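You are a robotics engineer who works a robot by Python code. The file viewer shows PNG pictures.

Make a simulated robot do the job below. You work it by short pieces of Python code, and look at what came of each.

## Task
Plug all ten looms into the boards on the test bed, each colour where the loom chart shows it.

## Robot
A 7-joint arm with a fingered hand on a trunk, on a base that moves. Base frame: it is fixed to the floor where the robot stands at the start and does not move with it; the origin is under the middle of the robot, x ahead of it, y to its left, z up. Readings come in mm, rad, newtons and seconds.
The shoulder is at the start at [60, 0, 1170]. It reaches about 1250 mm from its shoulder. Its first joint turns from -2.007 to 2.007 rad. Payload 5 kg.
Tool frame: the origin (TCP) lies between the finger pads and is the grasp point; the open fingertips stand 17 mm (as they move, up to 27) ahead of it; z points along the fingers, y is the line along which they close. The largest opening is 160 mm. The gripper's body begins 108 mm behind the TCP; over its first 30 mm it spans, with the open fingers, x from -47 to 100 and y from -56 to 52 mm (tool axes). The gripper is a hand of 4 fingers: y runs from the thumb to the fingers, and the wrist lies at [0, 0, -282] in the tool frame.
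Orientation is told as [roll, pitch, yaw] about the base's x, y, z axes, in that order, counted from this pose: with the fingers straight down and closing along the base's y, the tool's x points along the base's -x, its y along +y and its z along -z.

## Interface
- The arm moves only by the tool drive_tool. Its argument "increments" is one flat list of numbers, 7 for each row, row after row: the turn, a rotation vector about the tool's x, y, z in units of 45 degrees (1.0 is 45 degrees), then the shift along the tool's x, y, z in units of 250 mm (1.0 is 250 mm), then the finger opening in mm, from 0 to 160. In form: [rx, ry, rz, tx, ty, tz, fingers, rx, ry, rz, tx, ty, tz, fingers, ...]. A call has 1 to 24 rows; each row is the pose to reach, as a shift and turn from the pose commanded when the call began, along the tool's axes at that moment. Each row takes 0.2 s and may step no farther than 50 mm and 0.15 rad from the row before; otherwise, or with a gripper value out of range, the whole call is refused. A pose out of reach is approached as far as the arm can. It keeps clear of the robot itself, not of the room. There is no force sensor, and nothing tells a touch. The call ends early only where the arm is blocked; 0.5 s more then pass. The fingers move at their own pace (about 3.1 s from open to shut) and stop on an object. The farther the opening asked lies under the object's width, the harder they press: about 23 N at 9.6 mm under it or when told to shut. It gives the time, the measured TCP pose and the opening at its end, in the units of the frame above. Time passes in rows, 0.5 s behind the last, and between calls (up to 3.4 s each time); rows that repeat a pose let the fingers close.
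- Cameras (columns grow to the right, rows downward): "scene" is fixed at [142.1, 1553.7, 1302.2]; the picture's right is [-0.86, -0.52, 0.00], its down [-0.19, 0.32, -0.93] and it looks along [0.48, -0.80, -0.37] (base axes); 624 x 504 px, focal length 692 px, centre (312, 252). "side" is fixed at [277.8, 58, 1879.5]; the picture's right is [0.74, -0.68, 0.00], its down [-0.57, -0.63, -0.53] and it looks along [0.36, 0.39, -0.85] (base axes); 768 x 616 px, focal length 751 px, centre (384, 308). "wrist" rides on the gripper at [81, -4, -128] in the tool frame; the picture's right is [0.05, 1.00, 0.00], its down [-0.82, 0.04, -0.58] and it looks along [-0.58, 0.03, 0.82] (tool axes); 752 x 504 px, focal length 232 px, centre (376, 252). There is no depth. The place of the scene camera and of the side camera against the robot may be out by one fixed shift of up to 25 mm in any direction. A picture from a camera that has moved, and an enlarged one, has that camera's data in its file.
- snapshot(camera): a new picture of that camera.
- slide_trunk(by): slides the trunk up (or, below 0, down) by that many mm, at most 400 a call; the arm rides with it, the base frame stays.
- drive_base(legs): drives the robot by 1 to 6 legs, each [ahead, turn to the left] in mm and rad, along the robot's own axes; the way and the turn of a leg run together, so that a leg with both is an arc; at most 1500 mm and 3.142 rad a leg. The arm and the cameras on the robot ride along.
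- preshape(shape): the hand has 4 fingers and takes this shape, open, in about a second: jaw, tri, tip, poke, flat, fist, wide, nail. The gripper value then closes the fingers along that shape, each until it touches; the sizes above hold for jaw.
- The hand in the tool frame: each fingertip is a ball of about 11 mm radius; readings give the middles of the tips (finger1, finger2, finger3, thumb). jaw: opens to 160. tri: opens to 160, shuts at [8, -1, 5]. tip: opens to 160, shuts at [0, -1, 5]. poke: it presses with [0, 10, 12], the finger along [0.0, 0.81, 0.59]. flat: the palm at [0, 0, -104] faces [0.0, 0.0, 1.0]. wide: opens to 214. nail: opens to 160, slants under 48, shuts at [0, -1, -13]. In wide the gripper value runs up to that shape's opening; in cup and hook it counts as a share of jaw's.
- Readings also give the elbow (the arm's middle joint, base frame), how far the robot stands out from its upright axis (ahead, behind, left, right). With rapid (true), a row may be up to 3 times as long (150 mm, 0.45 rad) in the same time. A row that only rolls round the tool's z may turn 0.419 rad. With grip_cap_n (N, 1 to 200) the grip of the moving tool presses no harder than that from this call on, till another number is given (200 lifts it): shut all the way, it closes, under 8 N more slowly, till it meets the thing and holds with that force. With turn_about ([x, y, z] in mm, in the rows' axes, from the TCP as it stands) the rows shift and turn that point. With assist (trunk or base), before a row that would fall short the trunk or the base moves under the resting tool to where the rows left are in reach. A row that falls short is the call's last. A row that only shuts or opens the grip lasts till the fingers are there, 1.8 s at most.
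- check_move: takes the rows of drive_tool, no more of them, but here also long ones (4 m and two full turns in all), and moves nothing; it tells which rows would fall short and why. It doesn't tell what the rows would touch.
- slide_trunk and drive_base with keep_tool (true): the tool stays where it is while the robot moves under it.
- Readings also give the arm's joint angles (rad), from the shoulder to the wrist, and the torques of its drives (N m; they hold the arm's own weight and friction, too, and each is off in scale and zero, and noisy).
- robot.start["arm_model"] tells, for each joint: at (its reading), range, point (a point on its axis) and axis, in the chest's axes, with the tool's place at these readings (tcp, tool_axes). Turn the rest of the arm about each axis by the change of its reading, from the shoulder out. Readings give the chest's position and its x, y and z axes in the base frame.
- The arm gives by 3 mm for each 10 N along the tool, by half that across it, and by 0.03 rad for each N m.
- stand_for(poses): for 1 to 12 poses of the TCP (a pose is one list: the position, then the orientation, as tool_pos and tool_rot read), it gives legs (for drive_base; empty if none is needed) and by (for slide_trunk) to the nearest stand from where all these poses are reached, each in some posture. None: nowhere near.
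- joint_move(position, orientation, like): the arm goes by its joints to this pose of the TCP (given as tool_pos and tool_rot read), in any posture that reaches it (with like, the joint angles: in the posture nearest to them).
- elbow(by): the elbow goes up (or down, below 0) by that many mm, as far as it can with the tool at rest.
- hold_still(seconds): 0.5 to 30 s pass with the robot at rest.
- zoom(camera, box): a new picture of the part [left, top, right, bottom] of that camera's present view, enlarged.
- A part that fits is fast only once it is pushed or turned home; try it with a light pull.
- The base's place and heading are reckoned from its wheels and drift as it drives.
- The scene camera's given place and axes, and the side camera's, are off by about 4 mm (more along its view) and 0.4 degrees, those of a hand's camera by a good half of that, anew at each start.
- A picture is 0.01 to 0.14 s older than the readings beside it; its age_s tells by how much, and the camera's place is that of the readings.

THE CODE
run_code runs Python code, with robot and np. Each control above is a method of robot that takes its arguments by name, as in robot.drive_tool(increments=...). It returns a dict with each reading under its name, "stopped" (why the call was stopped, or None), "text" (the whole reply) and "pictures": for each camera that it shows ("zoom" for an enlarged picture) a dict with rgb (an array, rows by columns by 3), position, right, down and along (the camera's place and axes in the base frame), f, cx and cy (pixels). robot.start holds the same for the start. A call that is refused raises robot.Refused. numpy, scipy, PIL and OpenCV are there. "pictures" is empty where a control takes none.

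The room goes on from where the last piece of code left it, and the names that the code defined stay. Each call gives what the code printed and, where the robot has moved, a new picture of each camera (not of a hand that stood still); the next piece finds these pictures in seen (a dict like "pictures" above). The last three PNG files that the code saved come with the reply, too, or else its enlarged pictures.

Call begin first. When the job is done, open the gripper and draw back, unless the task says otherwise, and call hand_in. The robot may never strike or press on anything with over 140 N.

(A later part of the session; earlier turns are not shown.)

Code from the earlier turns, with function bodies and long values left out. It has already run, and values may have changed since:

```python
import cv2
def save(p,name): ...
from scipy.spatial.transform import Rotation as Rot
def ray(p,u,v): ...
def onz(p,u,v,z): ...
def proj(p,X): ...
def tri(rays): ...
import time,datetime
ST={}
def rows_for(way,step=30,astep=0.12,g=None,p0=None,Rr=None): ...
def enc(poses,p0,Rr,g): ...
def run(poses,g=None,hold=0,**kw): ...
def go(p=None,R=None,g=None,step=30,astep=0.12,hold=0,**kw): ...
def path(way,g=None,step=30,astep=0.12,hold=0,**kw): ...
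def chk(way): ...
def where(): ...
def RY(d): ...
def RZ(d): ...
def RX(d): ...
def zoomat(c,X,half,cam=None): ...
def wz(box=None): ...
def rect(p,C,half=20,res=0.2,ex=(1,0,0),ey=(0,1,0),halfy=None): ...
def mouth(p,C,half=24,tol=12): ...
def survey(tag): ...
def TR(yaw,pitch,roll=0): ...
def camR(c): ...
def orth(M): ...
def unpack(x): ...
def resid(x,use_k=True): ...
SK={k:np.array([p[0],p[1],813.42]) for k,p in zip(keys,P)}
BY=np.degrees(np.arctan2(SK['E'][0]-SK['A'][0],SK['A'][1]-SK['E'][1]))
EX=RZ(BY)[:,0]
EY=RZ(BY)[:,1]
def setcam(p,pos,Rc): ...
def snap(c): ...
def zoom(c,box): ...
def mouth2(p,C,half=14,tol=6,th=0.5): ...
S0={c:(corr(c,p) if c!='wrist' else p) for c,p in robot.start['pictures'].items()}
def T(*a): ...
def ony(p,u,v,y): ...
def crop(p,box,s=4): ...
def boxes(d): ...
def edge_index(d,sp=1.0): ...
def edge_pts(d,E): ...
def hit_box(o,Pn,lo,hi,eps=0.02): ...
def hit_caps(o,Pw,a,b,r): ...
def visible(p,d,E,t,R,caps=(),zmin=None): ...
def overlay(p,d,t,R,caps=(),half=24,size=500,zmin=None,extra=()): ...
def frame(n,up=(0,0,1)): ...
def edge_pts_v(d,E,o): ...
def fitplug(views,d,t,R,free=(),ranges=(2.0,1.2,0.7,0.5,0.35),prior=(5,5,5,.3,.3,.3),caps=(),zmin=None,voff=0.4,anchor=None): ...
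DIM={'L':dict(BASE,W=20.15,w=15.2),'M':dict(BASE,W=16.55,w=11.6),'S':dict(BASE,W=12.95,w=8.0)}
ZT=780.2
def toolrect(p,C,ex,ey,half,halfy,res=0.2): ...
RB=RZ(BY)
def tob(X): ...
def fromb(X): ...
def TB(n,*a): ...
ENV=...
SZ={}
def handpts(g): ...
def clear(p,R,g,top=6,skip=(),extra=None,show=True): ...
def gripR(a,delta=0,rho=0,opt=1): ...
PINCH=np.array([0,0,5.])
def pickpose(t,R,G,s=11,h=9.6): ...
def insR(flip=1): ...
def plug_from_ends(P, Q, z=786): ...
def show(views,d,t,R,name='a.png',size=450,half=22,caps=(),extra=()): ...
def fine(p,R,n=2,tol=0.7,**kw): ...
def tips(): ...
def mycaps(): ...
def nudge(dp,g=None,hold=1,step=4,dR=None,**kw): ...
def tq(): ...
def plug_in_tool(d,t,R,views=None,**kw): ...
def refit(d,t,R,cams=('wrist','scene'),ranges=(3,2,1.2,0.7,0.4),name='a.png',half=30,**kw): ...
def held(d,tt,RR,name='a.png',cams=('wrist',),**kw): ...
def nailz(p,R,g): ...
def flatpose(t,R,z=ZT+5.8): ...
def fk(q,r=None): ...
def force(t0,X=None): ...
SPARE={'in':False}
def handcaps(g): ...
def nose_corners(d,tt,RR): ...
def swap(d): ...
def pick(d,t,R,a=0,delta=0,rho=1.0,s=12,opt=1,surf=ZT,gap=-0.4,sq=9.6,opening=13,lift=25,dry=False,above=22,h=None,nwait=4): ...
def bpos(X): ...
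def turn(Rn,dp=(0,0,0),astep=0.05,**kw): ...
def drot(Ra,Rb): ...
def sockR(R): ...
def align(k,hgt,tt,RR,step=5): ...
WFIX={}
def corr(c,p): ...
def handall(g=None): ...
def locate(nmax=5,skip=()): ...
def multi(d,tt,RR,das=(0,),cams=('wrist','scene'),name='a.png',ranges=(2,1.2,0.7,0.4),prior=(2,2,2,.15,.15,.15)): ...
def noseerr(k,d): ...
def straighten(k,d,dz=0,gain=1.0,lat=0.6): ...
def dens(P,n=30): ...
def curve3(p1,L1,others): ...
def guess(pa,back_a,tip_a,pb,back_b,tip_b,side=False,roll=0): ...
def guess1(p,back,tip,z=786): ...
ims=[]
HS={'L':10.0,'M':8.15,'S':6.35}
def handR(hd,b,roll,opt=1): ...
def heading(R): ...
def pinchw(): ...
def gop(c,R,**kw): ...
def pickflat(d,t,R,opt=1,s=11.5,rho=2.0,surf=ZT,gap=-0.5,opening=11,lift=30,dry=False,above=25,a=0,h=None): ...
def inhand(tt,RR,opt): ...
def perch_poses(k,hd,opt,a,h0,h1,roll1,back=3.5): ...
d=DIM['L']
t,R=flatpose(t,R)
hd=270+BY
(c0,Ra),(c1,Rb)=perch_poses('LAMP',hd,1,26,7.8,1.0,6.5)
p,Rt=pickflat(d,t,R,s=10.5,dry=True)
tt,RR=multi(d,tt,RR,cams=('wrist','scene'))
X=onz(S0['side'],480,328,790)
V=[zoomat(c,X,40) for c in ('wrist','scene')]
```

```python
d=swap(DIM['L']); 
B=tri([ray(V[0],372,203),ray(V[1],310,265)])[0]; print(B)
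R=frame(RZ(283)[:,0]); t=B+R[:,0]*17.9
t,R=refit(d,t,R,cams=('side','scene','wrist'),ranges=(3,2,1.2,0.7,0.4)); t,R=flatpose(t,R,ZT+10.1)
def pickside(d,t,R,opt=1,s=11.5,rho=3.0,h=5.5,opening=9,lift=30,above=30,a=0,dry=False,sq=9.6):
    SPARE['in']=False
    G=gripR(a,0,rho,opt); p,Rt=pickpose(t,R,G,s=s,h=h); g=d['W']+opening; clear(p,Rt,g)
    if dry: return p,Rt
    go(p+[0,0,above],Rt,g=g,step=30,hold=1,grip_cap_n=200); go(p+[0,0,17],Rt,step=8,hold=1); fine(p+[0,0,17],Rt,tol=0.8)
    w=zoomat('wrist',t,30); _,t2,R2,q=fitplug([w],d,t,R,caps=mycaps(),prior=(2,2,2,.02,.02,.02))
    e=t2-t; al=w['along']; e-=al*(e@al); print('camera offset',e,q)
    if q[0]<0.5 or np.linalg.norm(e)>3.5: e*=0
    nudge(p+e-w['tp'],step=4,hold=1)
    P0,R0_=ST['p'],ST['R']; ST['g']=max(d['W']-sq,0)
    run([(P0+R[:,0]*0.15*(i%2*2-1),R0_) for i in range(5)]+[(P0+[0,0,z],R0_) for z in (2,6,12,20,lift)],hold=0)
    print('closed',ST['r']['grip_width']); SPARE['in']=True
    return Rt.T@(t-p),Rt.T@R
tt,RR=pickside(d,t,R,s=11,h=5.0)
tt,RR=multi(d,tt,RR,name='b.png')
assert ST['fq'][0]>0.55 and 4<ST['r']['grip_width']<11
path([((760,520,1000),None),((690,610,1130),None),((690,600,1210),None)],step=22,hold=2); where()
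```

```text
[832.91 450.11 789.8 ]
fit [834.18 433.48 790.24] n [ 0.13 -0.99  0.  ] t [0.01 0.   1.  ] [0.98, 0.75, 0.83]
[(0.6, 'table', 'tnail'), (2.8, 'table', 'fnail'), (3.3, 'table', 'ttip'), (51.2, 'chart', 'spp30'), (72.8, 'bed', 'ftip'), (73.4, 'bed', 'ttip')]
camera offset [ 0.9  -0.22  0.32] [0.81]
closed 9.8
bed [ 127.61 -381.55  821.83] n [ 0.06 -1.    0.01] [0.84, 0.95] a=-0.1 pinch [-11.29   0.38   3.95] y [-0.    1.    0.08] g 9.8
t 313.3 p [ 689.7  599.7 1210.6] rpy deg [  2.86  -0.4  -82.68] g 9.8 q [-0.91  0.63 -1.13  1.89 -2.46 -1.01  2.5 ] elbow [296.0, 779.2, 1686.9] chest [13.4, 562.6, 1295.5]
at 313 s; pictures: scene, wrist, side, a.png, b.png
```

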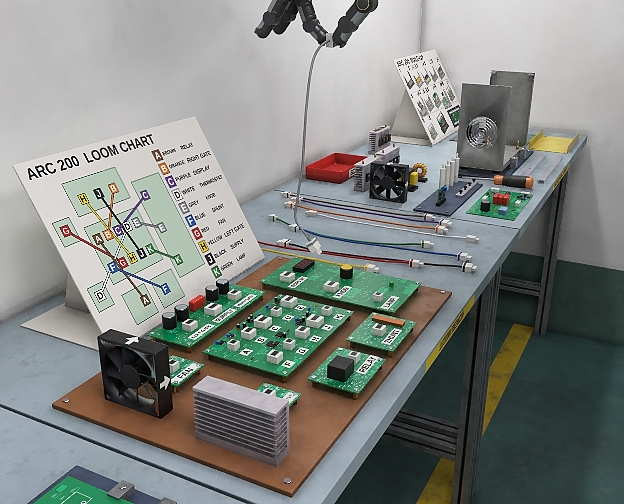

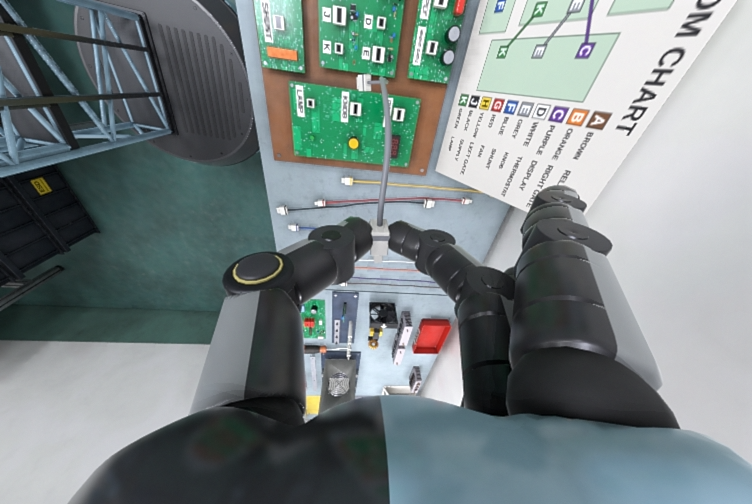

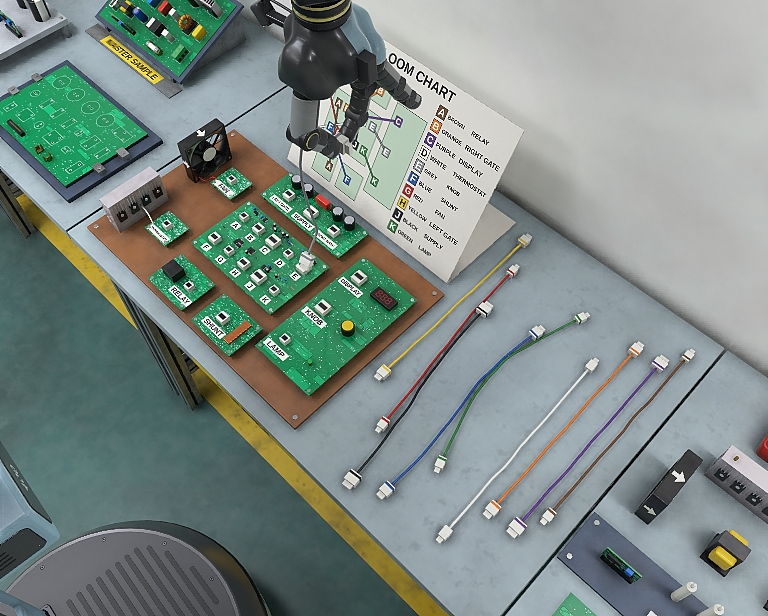

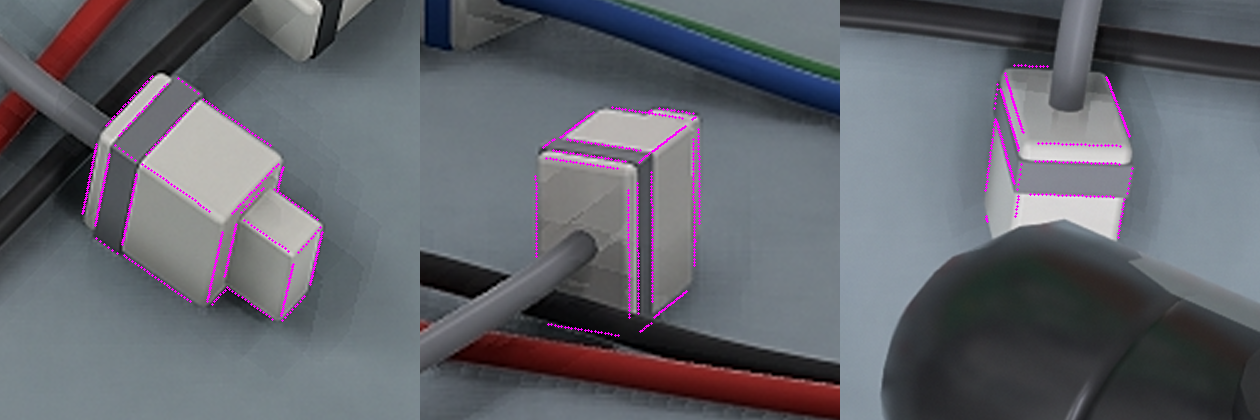

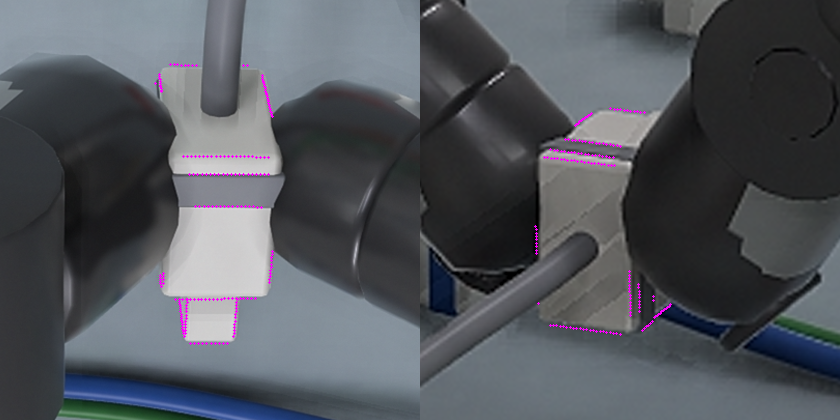

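```python
hd=270+BY
(c0,Ra),(c1,Rb)=perch_poses('LAMP',hd,1,26,4+4.3,1.0+4.3,6.5)
way=[((600,400,1200),None),((590,400,1135),None),((585,480,1060),None),((578,590,930),Ra),(c0-Ra@PINCH+[0,0,25],Ra)]
print(chk(way))
path(way[:1],step=15,hold=6); save(snap('scene'),'a.png')
path(way[1:],step=18,hold=1); where()
tt,RR=multi(d,tt,RR,name='b.png')
```

```text
every row is in reach
fingertips at the last pose, as now bent (base frame): [[676.0, 666.0, 859.0], [590.0, 631.0, 853.0], [682.0, 606.0, 860.0], [561.0, 629.0, 854.0]]
t 325.8 p [574.8 630.4 858.5] rpy deg [  2.06  -0.11 -86.29] g 9.8 q [-0.59  0.94 -0.5   2.18 -1.69 -0.39  1.92] elbow [439.5, 776.8, 1563.2] chest [12.5, 562.0, 1295.4]
bed [-118.64 -179.36  850.23] n [-0.03 -1.    0.  ] [0.77, 0.67] a=-0.1 pinch [-11.4  -0.3   4. ] y [-0.03  1.    0.09] g 9.8
at 326 s; pictures: scene, wrist, side, a.png, b.png
```

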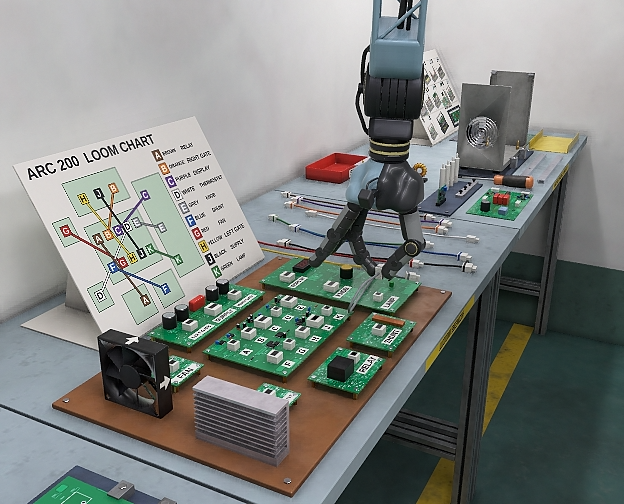

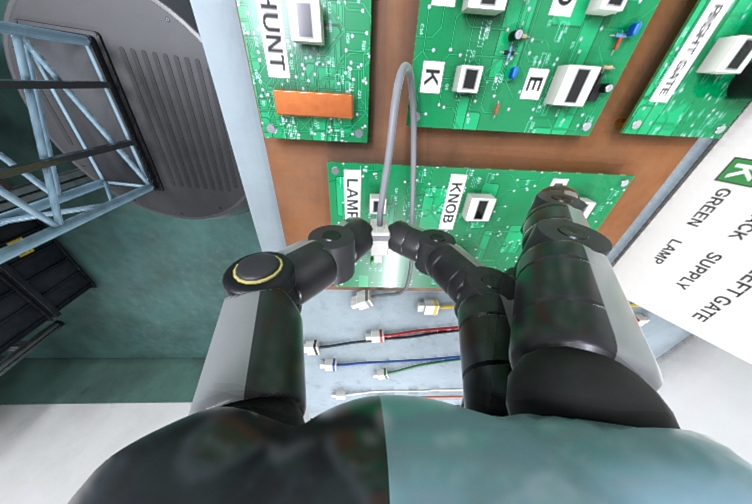

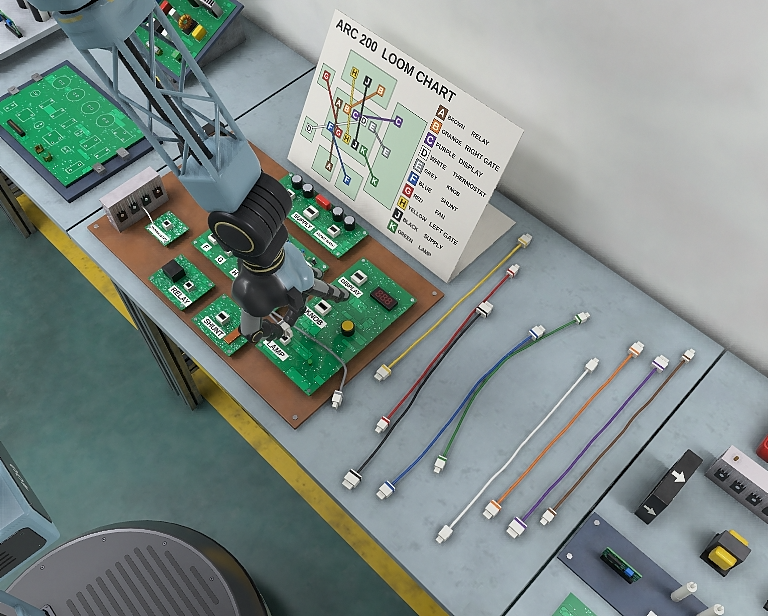

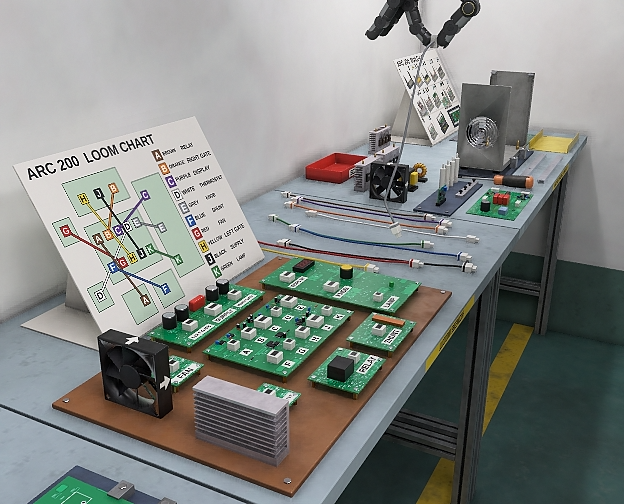

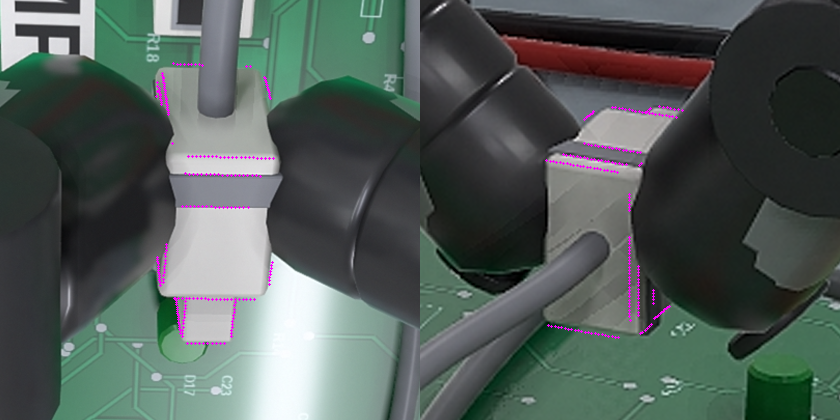

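```python
def rotin(tt,RR,da,opt):
    Q=RY(da*(1 if opt==1 else -1)); return PINCH+Q@(tt-PINCH),Q@RR
def deepen(k,d,tt,RR,hd,opt,a1,h1,roll0,roll1,back=3.5,cap=5,over=2.0):
    a0,pin=inhand(tt,RR,opt); n=RZ(hd)[:,0]; c=SK[k]+n*back+[0,0,d['T']/2]
    Ra=handR(hd,-a0,roll0,opt); Rb=handR(hd,-a1,roll1,opt)
    clear(c+[0,0,h1]-Rb@PINCH,Rb,d['W']-3)
    gop(c+[0,0,pin[2]+3],Ra,step=8,hold=0); 
    e=c+[0,0,pin[2]]-pinchw(); nudge(e,step=3,hold=0); t0=tq()
    nudge([0,0,-0.5],hold=0,g=0,grip_cap_n=cap)
    P=pinchw(); dR=Rb@Ra.T; rv=Rot.from_matrix(dR).as_rotvec(); n_=max(6,int(np.linalg.norm(rv)/0.05)); poses=[]
    for i in range(1,n_+1):
        u=i/n_; Rn=Rot.from_rotvec(rv*u).as_matrix()@ST['R']
        poses.append((P+[0,0,-(pin[2]-h1)*u-over*min(1,u*4)]-Rn@PINCH,Rn))
    run(poses,hold=1); print('pinch z',pinchw()[2]-c[2],'g',ST['r']['grip_width'])
    # expected
    s=-pin[0]; Rp=frame(n); tp=pinchw()+n*s; tp[2]=c[2]
    return ST['R'].T@(tp-ST['p']),ST['R'].T@Rp
tt,RR=deepen('LAMP',d,tt,RR,hd,1,26,-1.5,4,6.5)
tt,RR=multi(d,tt,RR,das=(0,-8,-16),name='a.png')
nudge([0,0,0],hold=1,grip_cap_n=12); nudge([0,0,15],step=5)
tt,RR=multi(d,tt,RR,das=(0,-4),name='b.png')
```

```text
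[(0.5, 'sLAMP', 'ttip'), (1.8, 'dispb', 'tnail'), (1.8, 'sLAMP', 'ftip'), (4.2, 'dispb', 'spn30'), (4.9, 'sKNOB', 'sp30'), (16.9, 'bed', 'tnail')]
pinch z -2.7679966746235323 g 9.2
bed [-117.79 -180.82  822.51] n [-0.03 -1.    0.  ] [0.76, 0.84] a=25.5 pinch [-12.3   -0.41  -0.84] y [-0.02  0.99  0.11] g 9.2
bed [-119.36 -180.9   835.89] n [-0.03 -1.    0.01] [0.82, 0.89] a=25.2 pinch [-12.38  -0.27  -0.79] y [-0.02  0.99  0.1 ] g 9.4
at 334 s; pictures: scene, wrist, side, a.png, b.png
```

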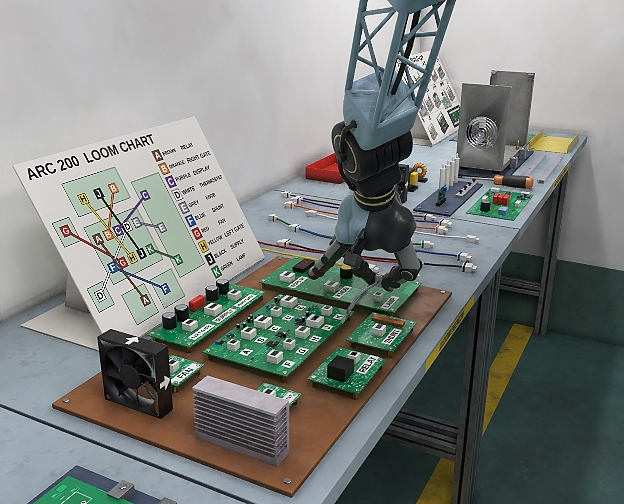

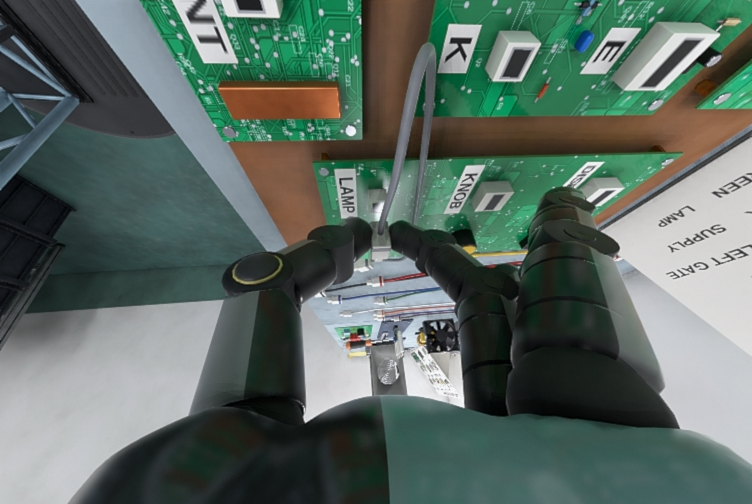

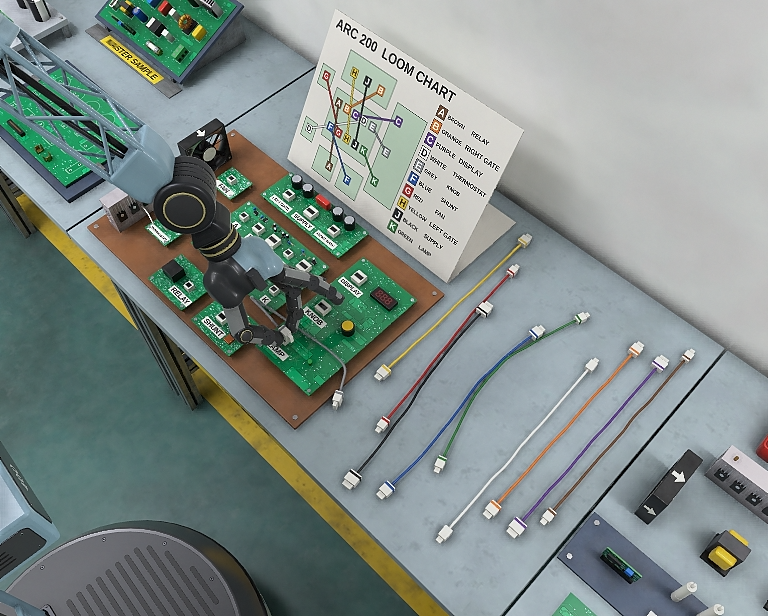

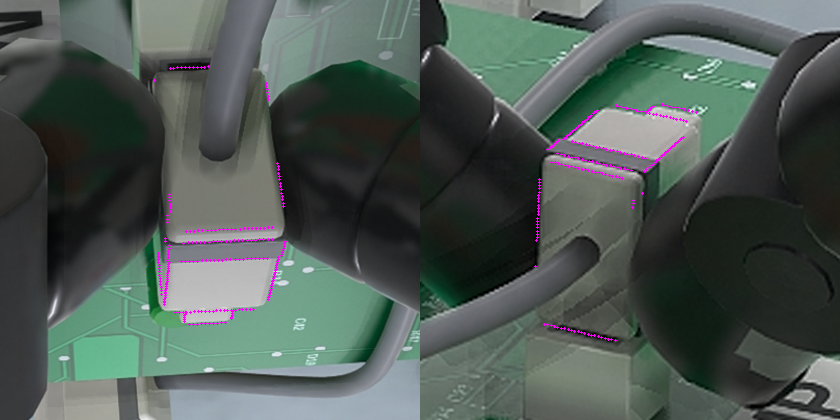

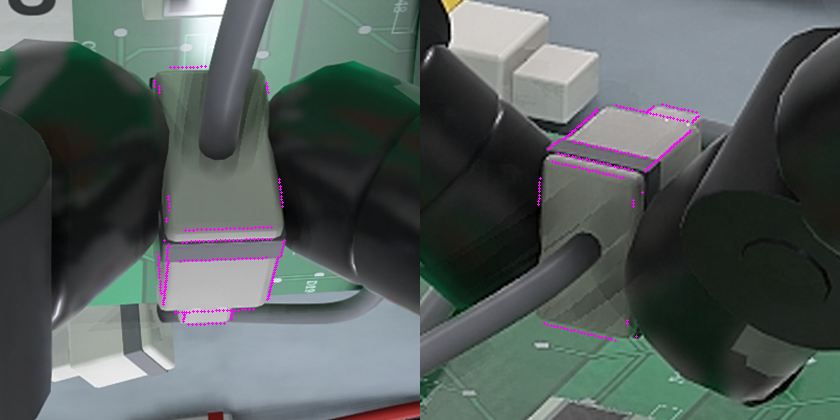

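```python
def wall(k,d,tt,RR,hd,opt,b0=38,roll0=8,roll1=4,b1=0,cap=6,pre=1.6,eng=3.2,dry=False,zb=803.3):
    a0,pin=inhand(tt,RR,opt); n=RZ(hd)[:,0]
    Ra=handR(hd,b0,roll0,opt); NC=(nose_corners(d,tt,RR)-PINCH)@Ra.T; top=NC[[1,3]].mean(0)
    zc=max(SK[k][2]-eng, zb+0.9+top[2]-NC[:,2].min())
    Cw=SK[k]-n*HS[SZ[k]]; Cw[2]=zc
    c0=Cw-top-n*2.5; print('engage',round(SK[k][2]-zc,1),'slant',round(a0+b0)); clear(c0-Ra@PINCH,Ra,d['W']-3)
    Ln=-pin[0]+d['l']; Lt=d['t']/2-pin[2]; ph0=a0+b0; N=max(8,int((90-a0)/3.5)); P=[]
    for i in range(N+1):
        u=i/N; ph=np.radians(ph0+(90-ph0)*min(1,1.6*u)); b=b0+(b1-b0)*u; da=np.degrees(ph)-b-a0
        lt=Lt-1.7*np.radians(da); hz=Ln*np.cos(ph)+lt*np.sin(ph); vz=Ln*np.sin(ph)-lt*np.cos(ph)
        c=Cw-n*hz+[0,0,vz]+n*pre; c[2]-=min(1.0,u*3)*max(0,zc-(SK[k][2]-4))
        P.append((c,handR(hd,b,roll0+(roll1-roll0)*u,opt)))
    print('mid',end=' '); clear(P[N//2][0]-P[N//2][1]@PINCH,P[N//2][1],d['W']-3,top=3); print('end',end=' '); clear(P[-1][0]-P[-1][1]@PINCH,P[-1][1],d['W']-3,top=3)
    if dry: return [(c0-Ra@PINCH,Ra),(P[-1][0]-P[-1][1]@PINCH,P[-1][1])]
    gop(c0+[0,0,14],Ra,step=12,astep=0.1,hold=0); gop(c0+[0,0,5],Ra,step=5,hold=1)
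    locate(2); w=snap('wrist'); ow=w['tp']-ST['p']
    gop(c0-ow,Ra,step=3,hold=1,grip_cap_n=cap)
    ST['p']=c0-Ra@PINCH; ST['R']=Ra
    run([(c-R_@PINCH,R_) for c,R_ in [(c0*0.5+P[0][0]*0.5,Ra)]+P],hold=1)
    nudge(-n*5,step=3,hold=0,grip_cap_n=15); nudge([0,0,16],step=6,hold=1)
    tt,RR=rotin(tt,RR,90-b1-a0-3,opt); return tt+RR[:,2]*-1.8,RR
tt,RR=wall('LAMP',d,tt,RR,hd,1,b0=41)
locate(3); tt,RR=multi(d,tt,RR,das=(0,-6,5),name='a.png'); where()
```

```text
engage 2.8 slant 66
[(-3.9, 'sKNOB', 'sp-30'), (4.6, 'dispb', 'spn-30'), (5.5, 'dispb', 'tnail'), (6.2, 'dispb', 'sp-30'), (12.4, 'sLAMP', 'ttip'), (13.9, 'sLAMP', 'ftip')]
mid [(6.0, 'sKNOB', 'sp-30'), (7.4, 'sLAMP', 'ttip'), (9.2, 'dispb', 'tnail')]
end [(7.4, 'sLAMP', 'fnail'), (7.8, 'sLAMP', 'ttip'), (8.6, 'sLAMP', 'ftip')]
locate ['LAMP', 'K'] [-1.3  -0.55  0.28] res 0.00
locate ['K', 'SHUNT', 'J'] [-0.68 -0.13 -0.19] res 0.00
bed [-119.4  -147.44  832.83] n [ 0.   -0.02 -1.  ] [0.44, 0.48] a=89.1 pinch [-13.32   0.76   0.66] y [-0.07  1.   -0.  ] g 5.5
t 344.9 p [575.1 650.1 850.5] rpy deg [  4.18  -0.11 -86.63] g 5.5 q [-0.76  1.02 -0.64  2.2  -1.48 -0.51  1.83] elbow [413.1, 845.4, 1528.0] chest [13.7, 562.1, 1294.2]
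at 345 s; pictures: scene, wrist, side, a.png
```

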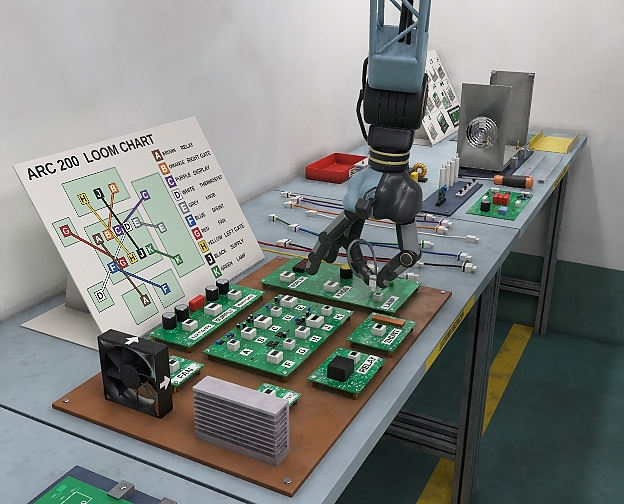

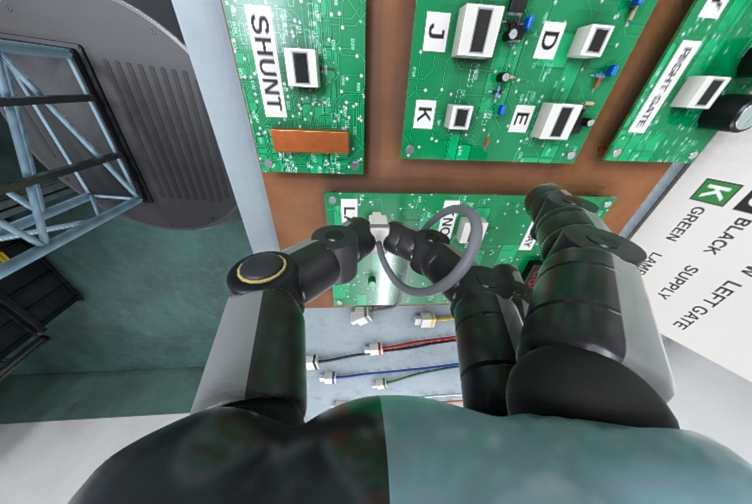

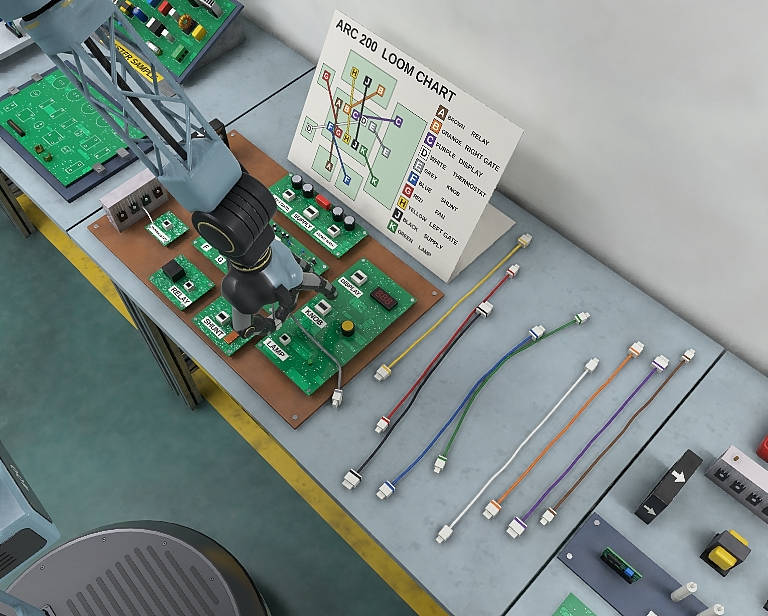

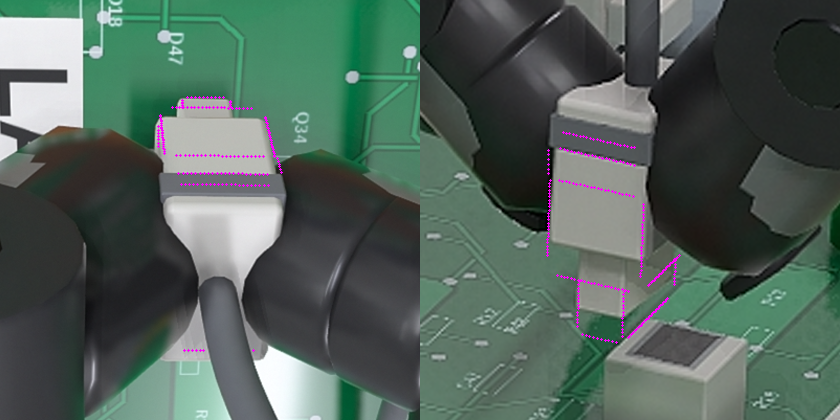

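```python
def gradims(p,sig=1.2):
    im=cv2.GaussianBlur(p['rgb'].astype(np.float32),(0,0),sig)
    return cv2.Sobel(im,cv2.CV_32F,1,0,ksize=3)/8,cv2.Sobel(im,cv2.CV_32F,0,1,ksize=3)/8
def coarse(V,d,cands,shifts,caps=(),zmin=None,top=4):
    """cands: list of (t,R); shifts: world offsets tried for each"""
    E=edge_index(d,1.2); GI=[gradims(p,max(1.0,0.22*p['f']/((cands[0][0]-p['position'])@p['along']))) for p in V]; res=[]
    for t,R in cands:
        tot=np.zeros(len(shifts)); cnt=0
        for p,(gx,gy) in zip(V,GI):
            v,sil=visible(p,d,E,t,R,caps,zmin); v&=sil|((E[:,0]==2)&(E[:,1]!=0)); Ei=E[v]
            if len(Ei)<3: continue
            Pw=t+edge_pts_v(d,Ei,R.T@(p['position']-t))@R.T; uv=proj(p,Pw); tg=proj(p,Pw+R.T[Ei[:,1].astype(int)]*0.5)-uv
            ln=np.linalg.norm(tg,axis=1); tg/=ln[:,None]; wg=ln/ln.max()
            U=(proj(p,Pw[None]+shifts[:,None])-0.5).astype(np.float32)
            g=np.linalg.norm(cv2.remap(gx,U[...,0],U[...,1],cv2.INTER_LINEAR)*(-tg[None,:,1,None])+cv2.remap(gy,U[...,0],U[...,1],cv2.INTER_LINEAR)*tg[None,:,0,None],axis=2)
            tot+=(np.tanh(g/8)*wg).sum(1); cnt+=wg.sum()
        tot/=cnt+8; j=tot.argmax(); res.append((tot[j],t+shifts[j],R))
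    res.sort(key=lambda r:-r[0]); return res[:top]
def grid(*ax):
    return np.stack(np.meshgrid(*[np.arange(-a,a+1e-6,s) if a>0 else [0.] for a,s in ax],indexing='ij'),-1).reshape(-1,len(ax))
def bestfit(V,d,starts,caps,voff,zmin=None,prior=(2,2,2,.15,.15,.15),ranges=(1.2,0.7,0.4)):
    best=None
    for _,t1,R1 in starts:
        _,t2,R2,q=fitplug(V,d,t1,R1,ranges=ranges,caps=caps,voff=voff,prior=prior,zmin=zmin)
        if best is None or sum(q)>best[0]: best=(sum(q),t2,R2,q,ST['OF'].copy())
    _,t,R,q,OF=best; ST['V']=V; ST['OF']=OF; ST['plug']=(t,R); ST['fq']=q
    return t,R,q,OF
def multi(d,tt,RR,das=(0,),cams=('wrist','scene'),name='a.png',span=(3,1.5,3),opt=1,zmin=None,quiet=False):
    t=ST['p']+ST['R']@tt; V=[zoomat(c,t,30) for c in cams]; caps=mycaps(); w=V[0]
    fx=WFIX.get('t')==ST['r']['time']; cands=[]
    for da in das:
        t1,R1=rotin(tt,RR,da,opt); cands.append((w['tp']+w['tR']@t1,w['tR']@R1))
    sh=grid((span[0],0.5),(span[1],0.5),(span[2],0.5))@cands[0][1].T
    st=coarse(V,d,cands,sh,caps,zmin,top=2)
    t,R,q,OF=bestfit(V,d,st,caps,[(0.08 if fx else 0.5) if c=='wrist' else 0.08 for c in cams],zmin)
    if name: save(np.hstack([overlay(p,d,t+of,R,size=400,half=24,caps=caps,zmin=zmin) for p,of in zip(V,OF)]),name)
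    tt=w['tR'].T@(t+OF[0]-w['tp']); RR=w['tR'].T@R; a,pin=inhand(tt,RR,opt)
    if not quiet: print('bed',tob(t),'n',R[:,0]@RB,q,'a=%.1f'%a,'pinch',pin,'y',RR[1,:],'g',ST['r']['grip_width'])
    return tt,RR
t0_=time.time(); tt,RR=multi(d,tt,RR,das=(-8,-4,0,4,8),span=(5,1.5,4)); print(time.time()-t0_)
```

```text
bed [-119.82 -146.33  835.9 ] n [-0.01  0.07 -1.  ] [0.83, 0.81] a=94.2 pinch [-10.36   1.01   0.79] y [-0.08  1.   -0.02] g 5.5
2.6460278034210205
at 345 s; pictures: a.png
```

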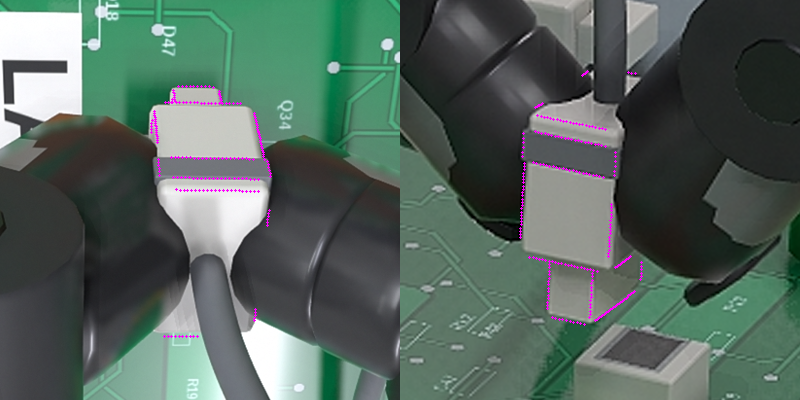

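```python
def seatpose(k,tt,RR,Rnear=None,hgt=0):
    Rp=(ST['R'] if Rnear is None else Rnear)@RR; Q=sockR(Rp); Rt=Q@RR.T
    return SK[k]+[0,0,hgt]-Rt@tt,Rt
def look(k,d,tt,RR,opt,cams,name,span=(1.5,1,1.5),das=(0,),n=3,quiet=True):
    locate_q(n,skip=(k,)); tt,RR=multi(d,tt,RR,das=das,cams=cams,name=name,span=span,opt=opt,zmin=813.7,quiet=quiet)
    t,R=ST['plug']; e=(t+R[:,0]*d['l']-SK[k])@RB; rv=np.degrees(Rot.from_matrix(R@sockR(R).T).as_rotvec()@RB); a,pin=inhand(tt,RR,opt)
    print('nose',e,'turn',rv.round(1),ST['fq'],'a %.0f'%a,'s %.1f h %.1f'%(-pin[0],pin[2]),'g',ST['r']['grip_width'],'fix',WFIX.get('n') if WFIX.get('t')==ST['r']['time'] else 0)
    return tt,RR,e,rv
import io,contextlib
def locate_q(n=3,skip=()):
    with contextlib.redirect_stdout(io.StringIO()): return locate(n,skip)
def lineup(k,d,tt,RR,opt,cams=('wrist','scene'),hgt=2.0):
    tt,RR,e,rv=look(k,d,tt,RR,opt,cams,'a.png',span=(2.5,1.5,2.5),das=(-4,0,4))
    assert min(ST['fq'])>0.45
    for i in range(4):
        if np.abs(e[:2]).max()<0.4 and abs(e[2]-hgt)<1.2 and np.abs(rv).max()<1.5: break
        t,R=ST['plug']; dR=sockR(R)@R.T if np.abs(rv).max()>0.8 else np.eye(3); c=t+R[:,0]*d['l']
        tgt=c+(SK[k]+[0,0,hgt]-c)*([1,1,1] if i==0 else [0.8,0.8,0.8])
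        go(tgt+dR@(ST['p']-c),dR@ST['R'],step=4,astep=0.05,hold=1)
        tt,RR,e,rv=look(k,d,tt,RR,opt,cams,'a.png')
        assert min(ST['fq'])>0.45
    return tt,RR,e
def push(k,d,tt,RR,opt,e,cams=('wrist','scene'),depth=7.7,fmax=27,nmax=10):
    t0=tq(); cmd=0; ST['t0']=t0; e0=e[2]
    for i in range(nmax):
        t,R=ST['plug']; mid=(t-R[:,0]*(6 if e[2]<-2 else -8)-SK[k])@RB
        dz=3.0 if (i==0 or e[2]<-1.5) else 1.8
        nudge(RB@[-mid[0]*0.5,-mid[1]*0.5,-dz],step=2,grip_cap_n=200); cmd+=dz
        tt,RR,e,rv=look(k,d,tt,RR,opt,cams,'b.png'); F=force(t0)@RB; print('    F',F.round(0),'cmd',round(cmd,1))
        if e[2]<-depth or F[2]>fmax or min(ST['fq'])<0.4 or np.abs(rv).max()>9 or (e[2]>-1.5 and F[2]>9): break
    ST['over']=cmd-(e0-e[2])
    return tt,RR,e
k='E'; p,Rt=seatpose(k,tt,RR); clear(p,Rt,6)
print(chk([(p+[0,0,50],Rt),(p,Rt)]))
path([(ST['p']+[0,0,25],None),(p+[0,0,45],Rt),(p+[0,0,16],Rt)],step=20,hold=1)
tt,RR,e=lineup(k,d,tt,RR,1)
```

```text
[(-0.9, 'sE', 'ttip'), (0.9, 'sE', 'ftip'), (1.1, 'far', 'fnail'), (1.9, 'sE', 'fnail'), (3.6, 'far', 'ftip'), (5.4, 'mainb', 'tnail')]
every row is in reach
fingertips at the last pose, as now bent (base frame): [[782.0, 763.0, 832.0], [697.0, 725.0, 825.0], [785.0, 703.0, 835.0], [674.0, 723.0, 825.0]]
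nose [-1.95 -1.07  7.65] turn [ 0.1  0.  -0. ] [0.82, 0.8] a 95 s 10.9 h 0.4 g 5.5 fix 3
nose [-0.96  0.61  2.13] turn [-0.2  0.8 -0.7] [0.81, 0.75] a 94 s 10.0 h 1.0 g 5.5 fix 3
nose [0.93 0.12 1.67] turn [-0.1  0.8 -0.8] [0.69, 0.78] a 94 s 10.4 h 0.8 g 5.5 fix 3
nose [ 0.18 -0.34  2.56] turn [ 0.2  0.2 -0.4] [0.79, 0.79] a 95 s 10.7 h 0.6 g 5.5 fix 3
at 350 s; pictures: scene, wrist, side, a.png
```

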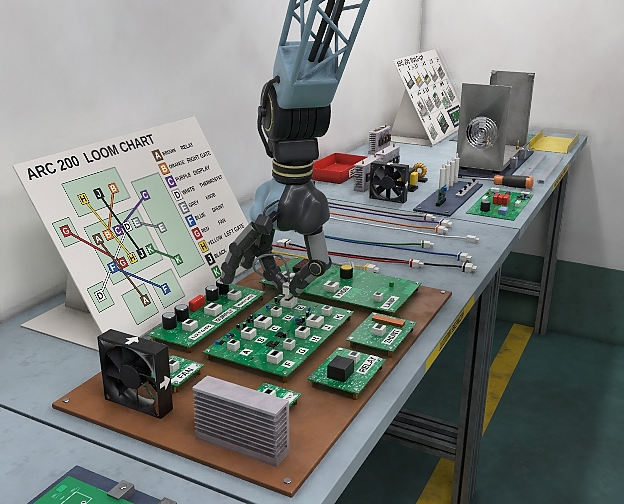

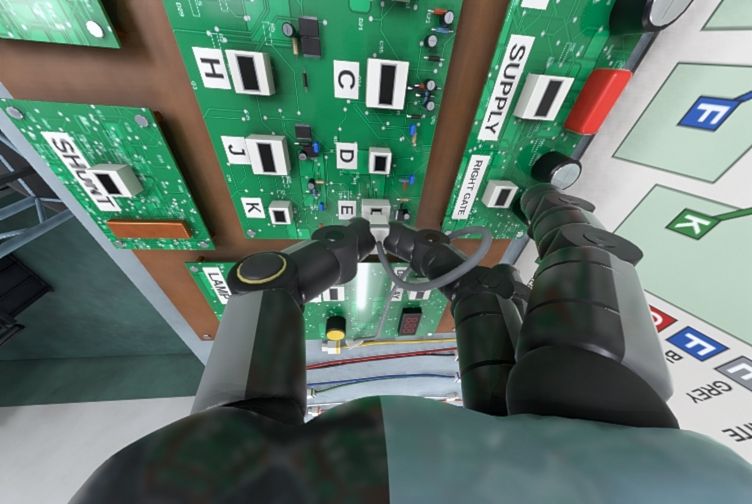

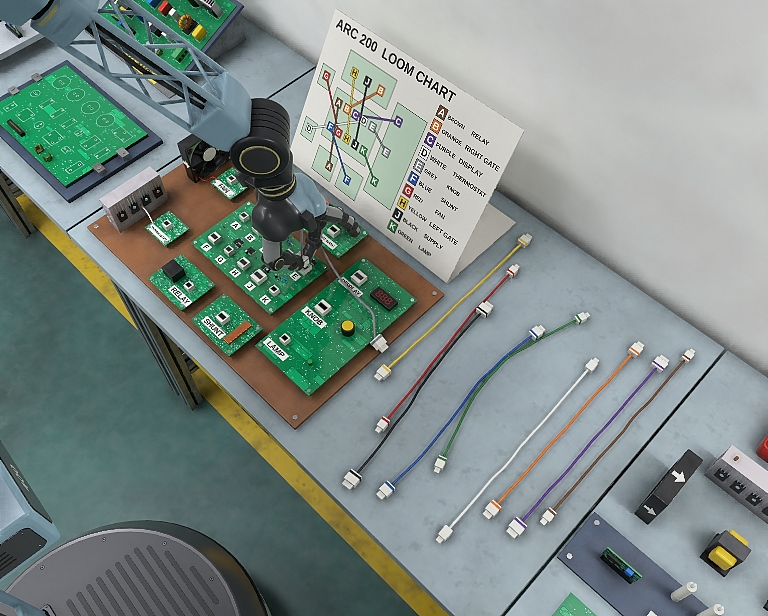

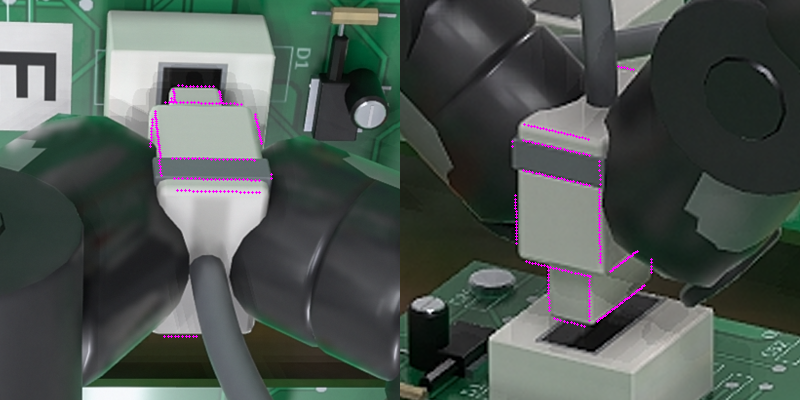

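```python
tt,RR,e=push(k,d,tt,RR,1,e); print(ST['over'])
```

```text
nose [ 0.15 -0.48 -0.09] turn [0.4 0.4 0.2] [0.86, 0.75] a 95 s 10.5 h 0.7 g 4.8 fix 3
    F [-2. -1.  1.] cmd 3.0
nose [-0.11 -0.09 -1.13] turn [ 0.2  0.6 -0.3] [0.87, 0.68] a 95 s 10.1 h 0.9 g 4.8 fix 3
    F [-1. -0.  1.] cmd 4.8
nose [ 0.04 -0.25 -2.14] turn [-0.2  0.5  0. ] [0.89, 0.68] a 94 s 10.2 h 0.7 g 4.9 fix 3
    F [-2. -0.  7.] cmd 6.6
nose [-0.    0.02 -3.73] turn [-0.1  0.7 -0.2] [0.8, 0.85] a 94 s 10.0 h 0.7 g 5.2 fix 3
    F [-2. -1.  8.] cmd 9.6
nose [ 0.16  0.24 -6.06] turn [-0.8  0.5  0.7] [0.72, 0.74] a 94 s 9.3 h 1.0 g 5.0 fix 3
    F [-2. -1.  7.] cmd 12.6
nose [ 0.31 -0.13 -6.98] turn [-1.1  0.4  0.5] [0.72, 0.9] a 93 s 9.7 h 0.7 g 5.1 fix 3
    F [-3. -1. 13.] cmd 15.6
nose [ 0.05  0.03 -7.35] turn [-0.3  1.2  0. ] [0.94, 0.78] a 94 s 9.8 h 0.6 g 5.5 fix 3
    F [-1.  1. 20.] cmd 18.6
nose [ 0.19 -0.1  -7.55] turn [-0.3  1.1  0.4] [0.96, 0.75] a 94 s 9.7 h 0.5 g 6.0 fix 3
    F [-1.  0. 27.] cmd 21.6
nose [ 0.01 -0.06 -7.52] turn [-0.4  1.6 -0.1] [0.96, 0.76] a 94 s 9.4 h 0.6 g 6.8 fix 3
    F [-3.  1. 34.] cmd 24.6
14.520829929180403
at 356 s; pictures: scene, wrist, side, b.png
```

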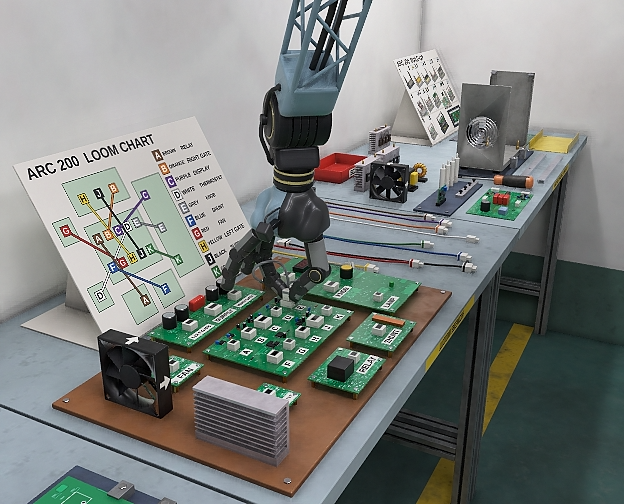

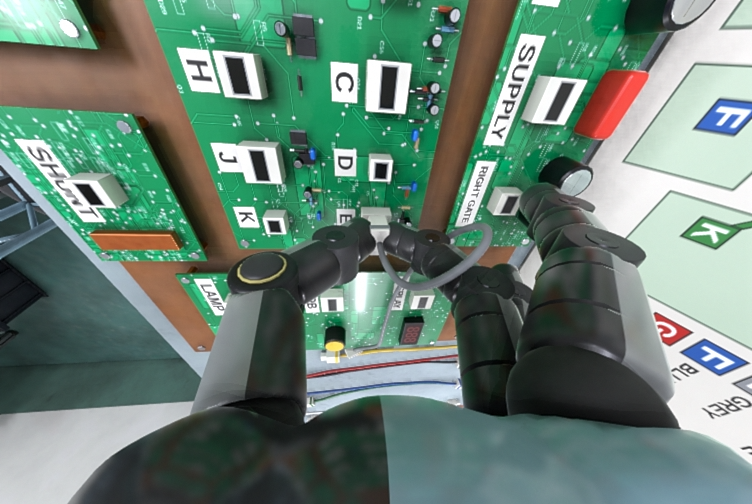

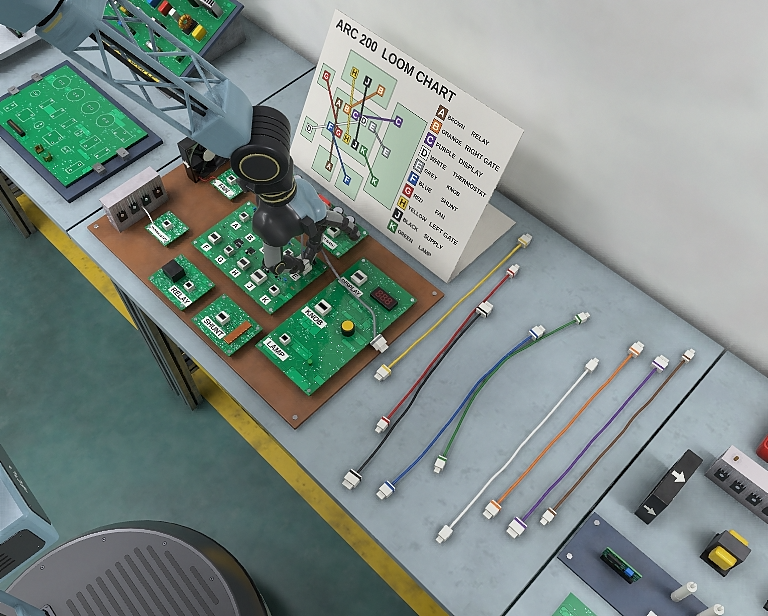

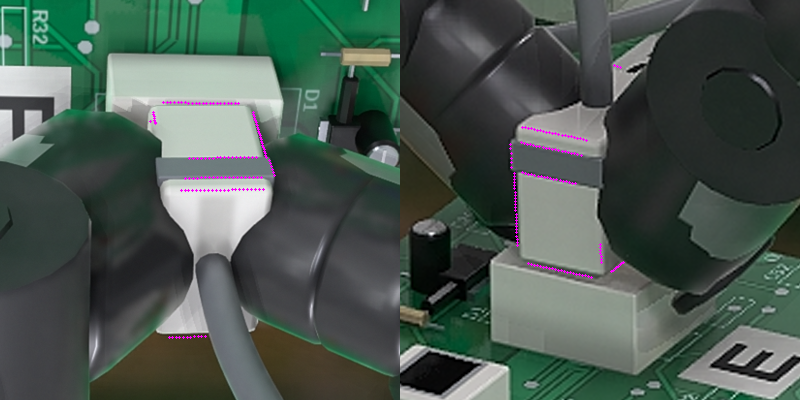

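```python
def unload(t0,target=5.0):
    for i in range(4):
        F=force(t0)
        if F[2]<target+2: break
        nudge([0,0,min((F[2]-target)*0.33,8)],step=4,hold=1)
    return force(t0)@RB
def seated(k,d,cams=('wrist','scene'),name='a.png'):
    locate_q(3,skip=(k,)); Q=sockR(ST['plug'][1]); V=[zoomat(c,SK[k]+[0,0,6],30) for c in cams]; caps=mycaps()
    fx=WFIX.get('t')==ST['r']['time']
    st=coarse(V,d,[(SK[k]+[0,0,2.5],Q)],grid((1,0.5),(1,0.5),(3.5,0.25)),caps,813.7,top=1)
    t,R,q,OF=bestfit(V,d,st,caps,[(0.08 if fx else 0.5) if c=='wrist' else 0.08 for c in cams],813.7,prior=(2,.5,.5,.05,.05,.05),ranges=(0.7,0.4))
    if name: save(np.hstack([np.vstack([overlay(p,d,t+of,R,size=400,half=20,caps=caps,zmin=813.7),overlay(p,d,t+of,R,size=400,half=20,zmin=9999)]) for p,of in zip(V,OF)]),name)
    e=(t-SK[k])@RB; print(k,'shoulder',e,'turn',np.degrees(Rot.from_matrix(R@Q.T).as_rotvec()@RB).round(1),q); return e
print(unload(ST['t0']))
nudge([0,0,0],g=22,hold=3); nudge([0,0,5])
seated('E',d)
```

```text
[-1.04 -1.    6.51]
E shoulder [-0.07  0.12  0.4 ] turn [-0.5 -2.1 -0.7] [0.7, 0.8]
at 360 s; pictures: scene, wrist, side, a.png
```

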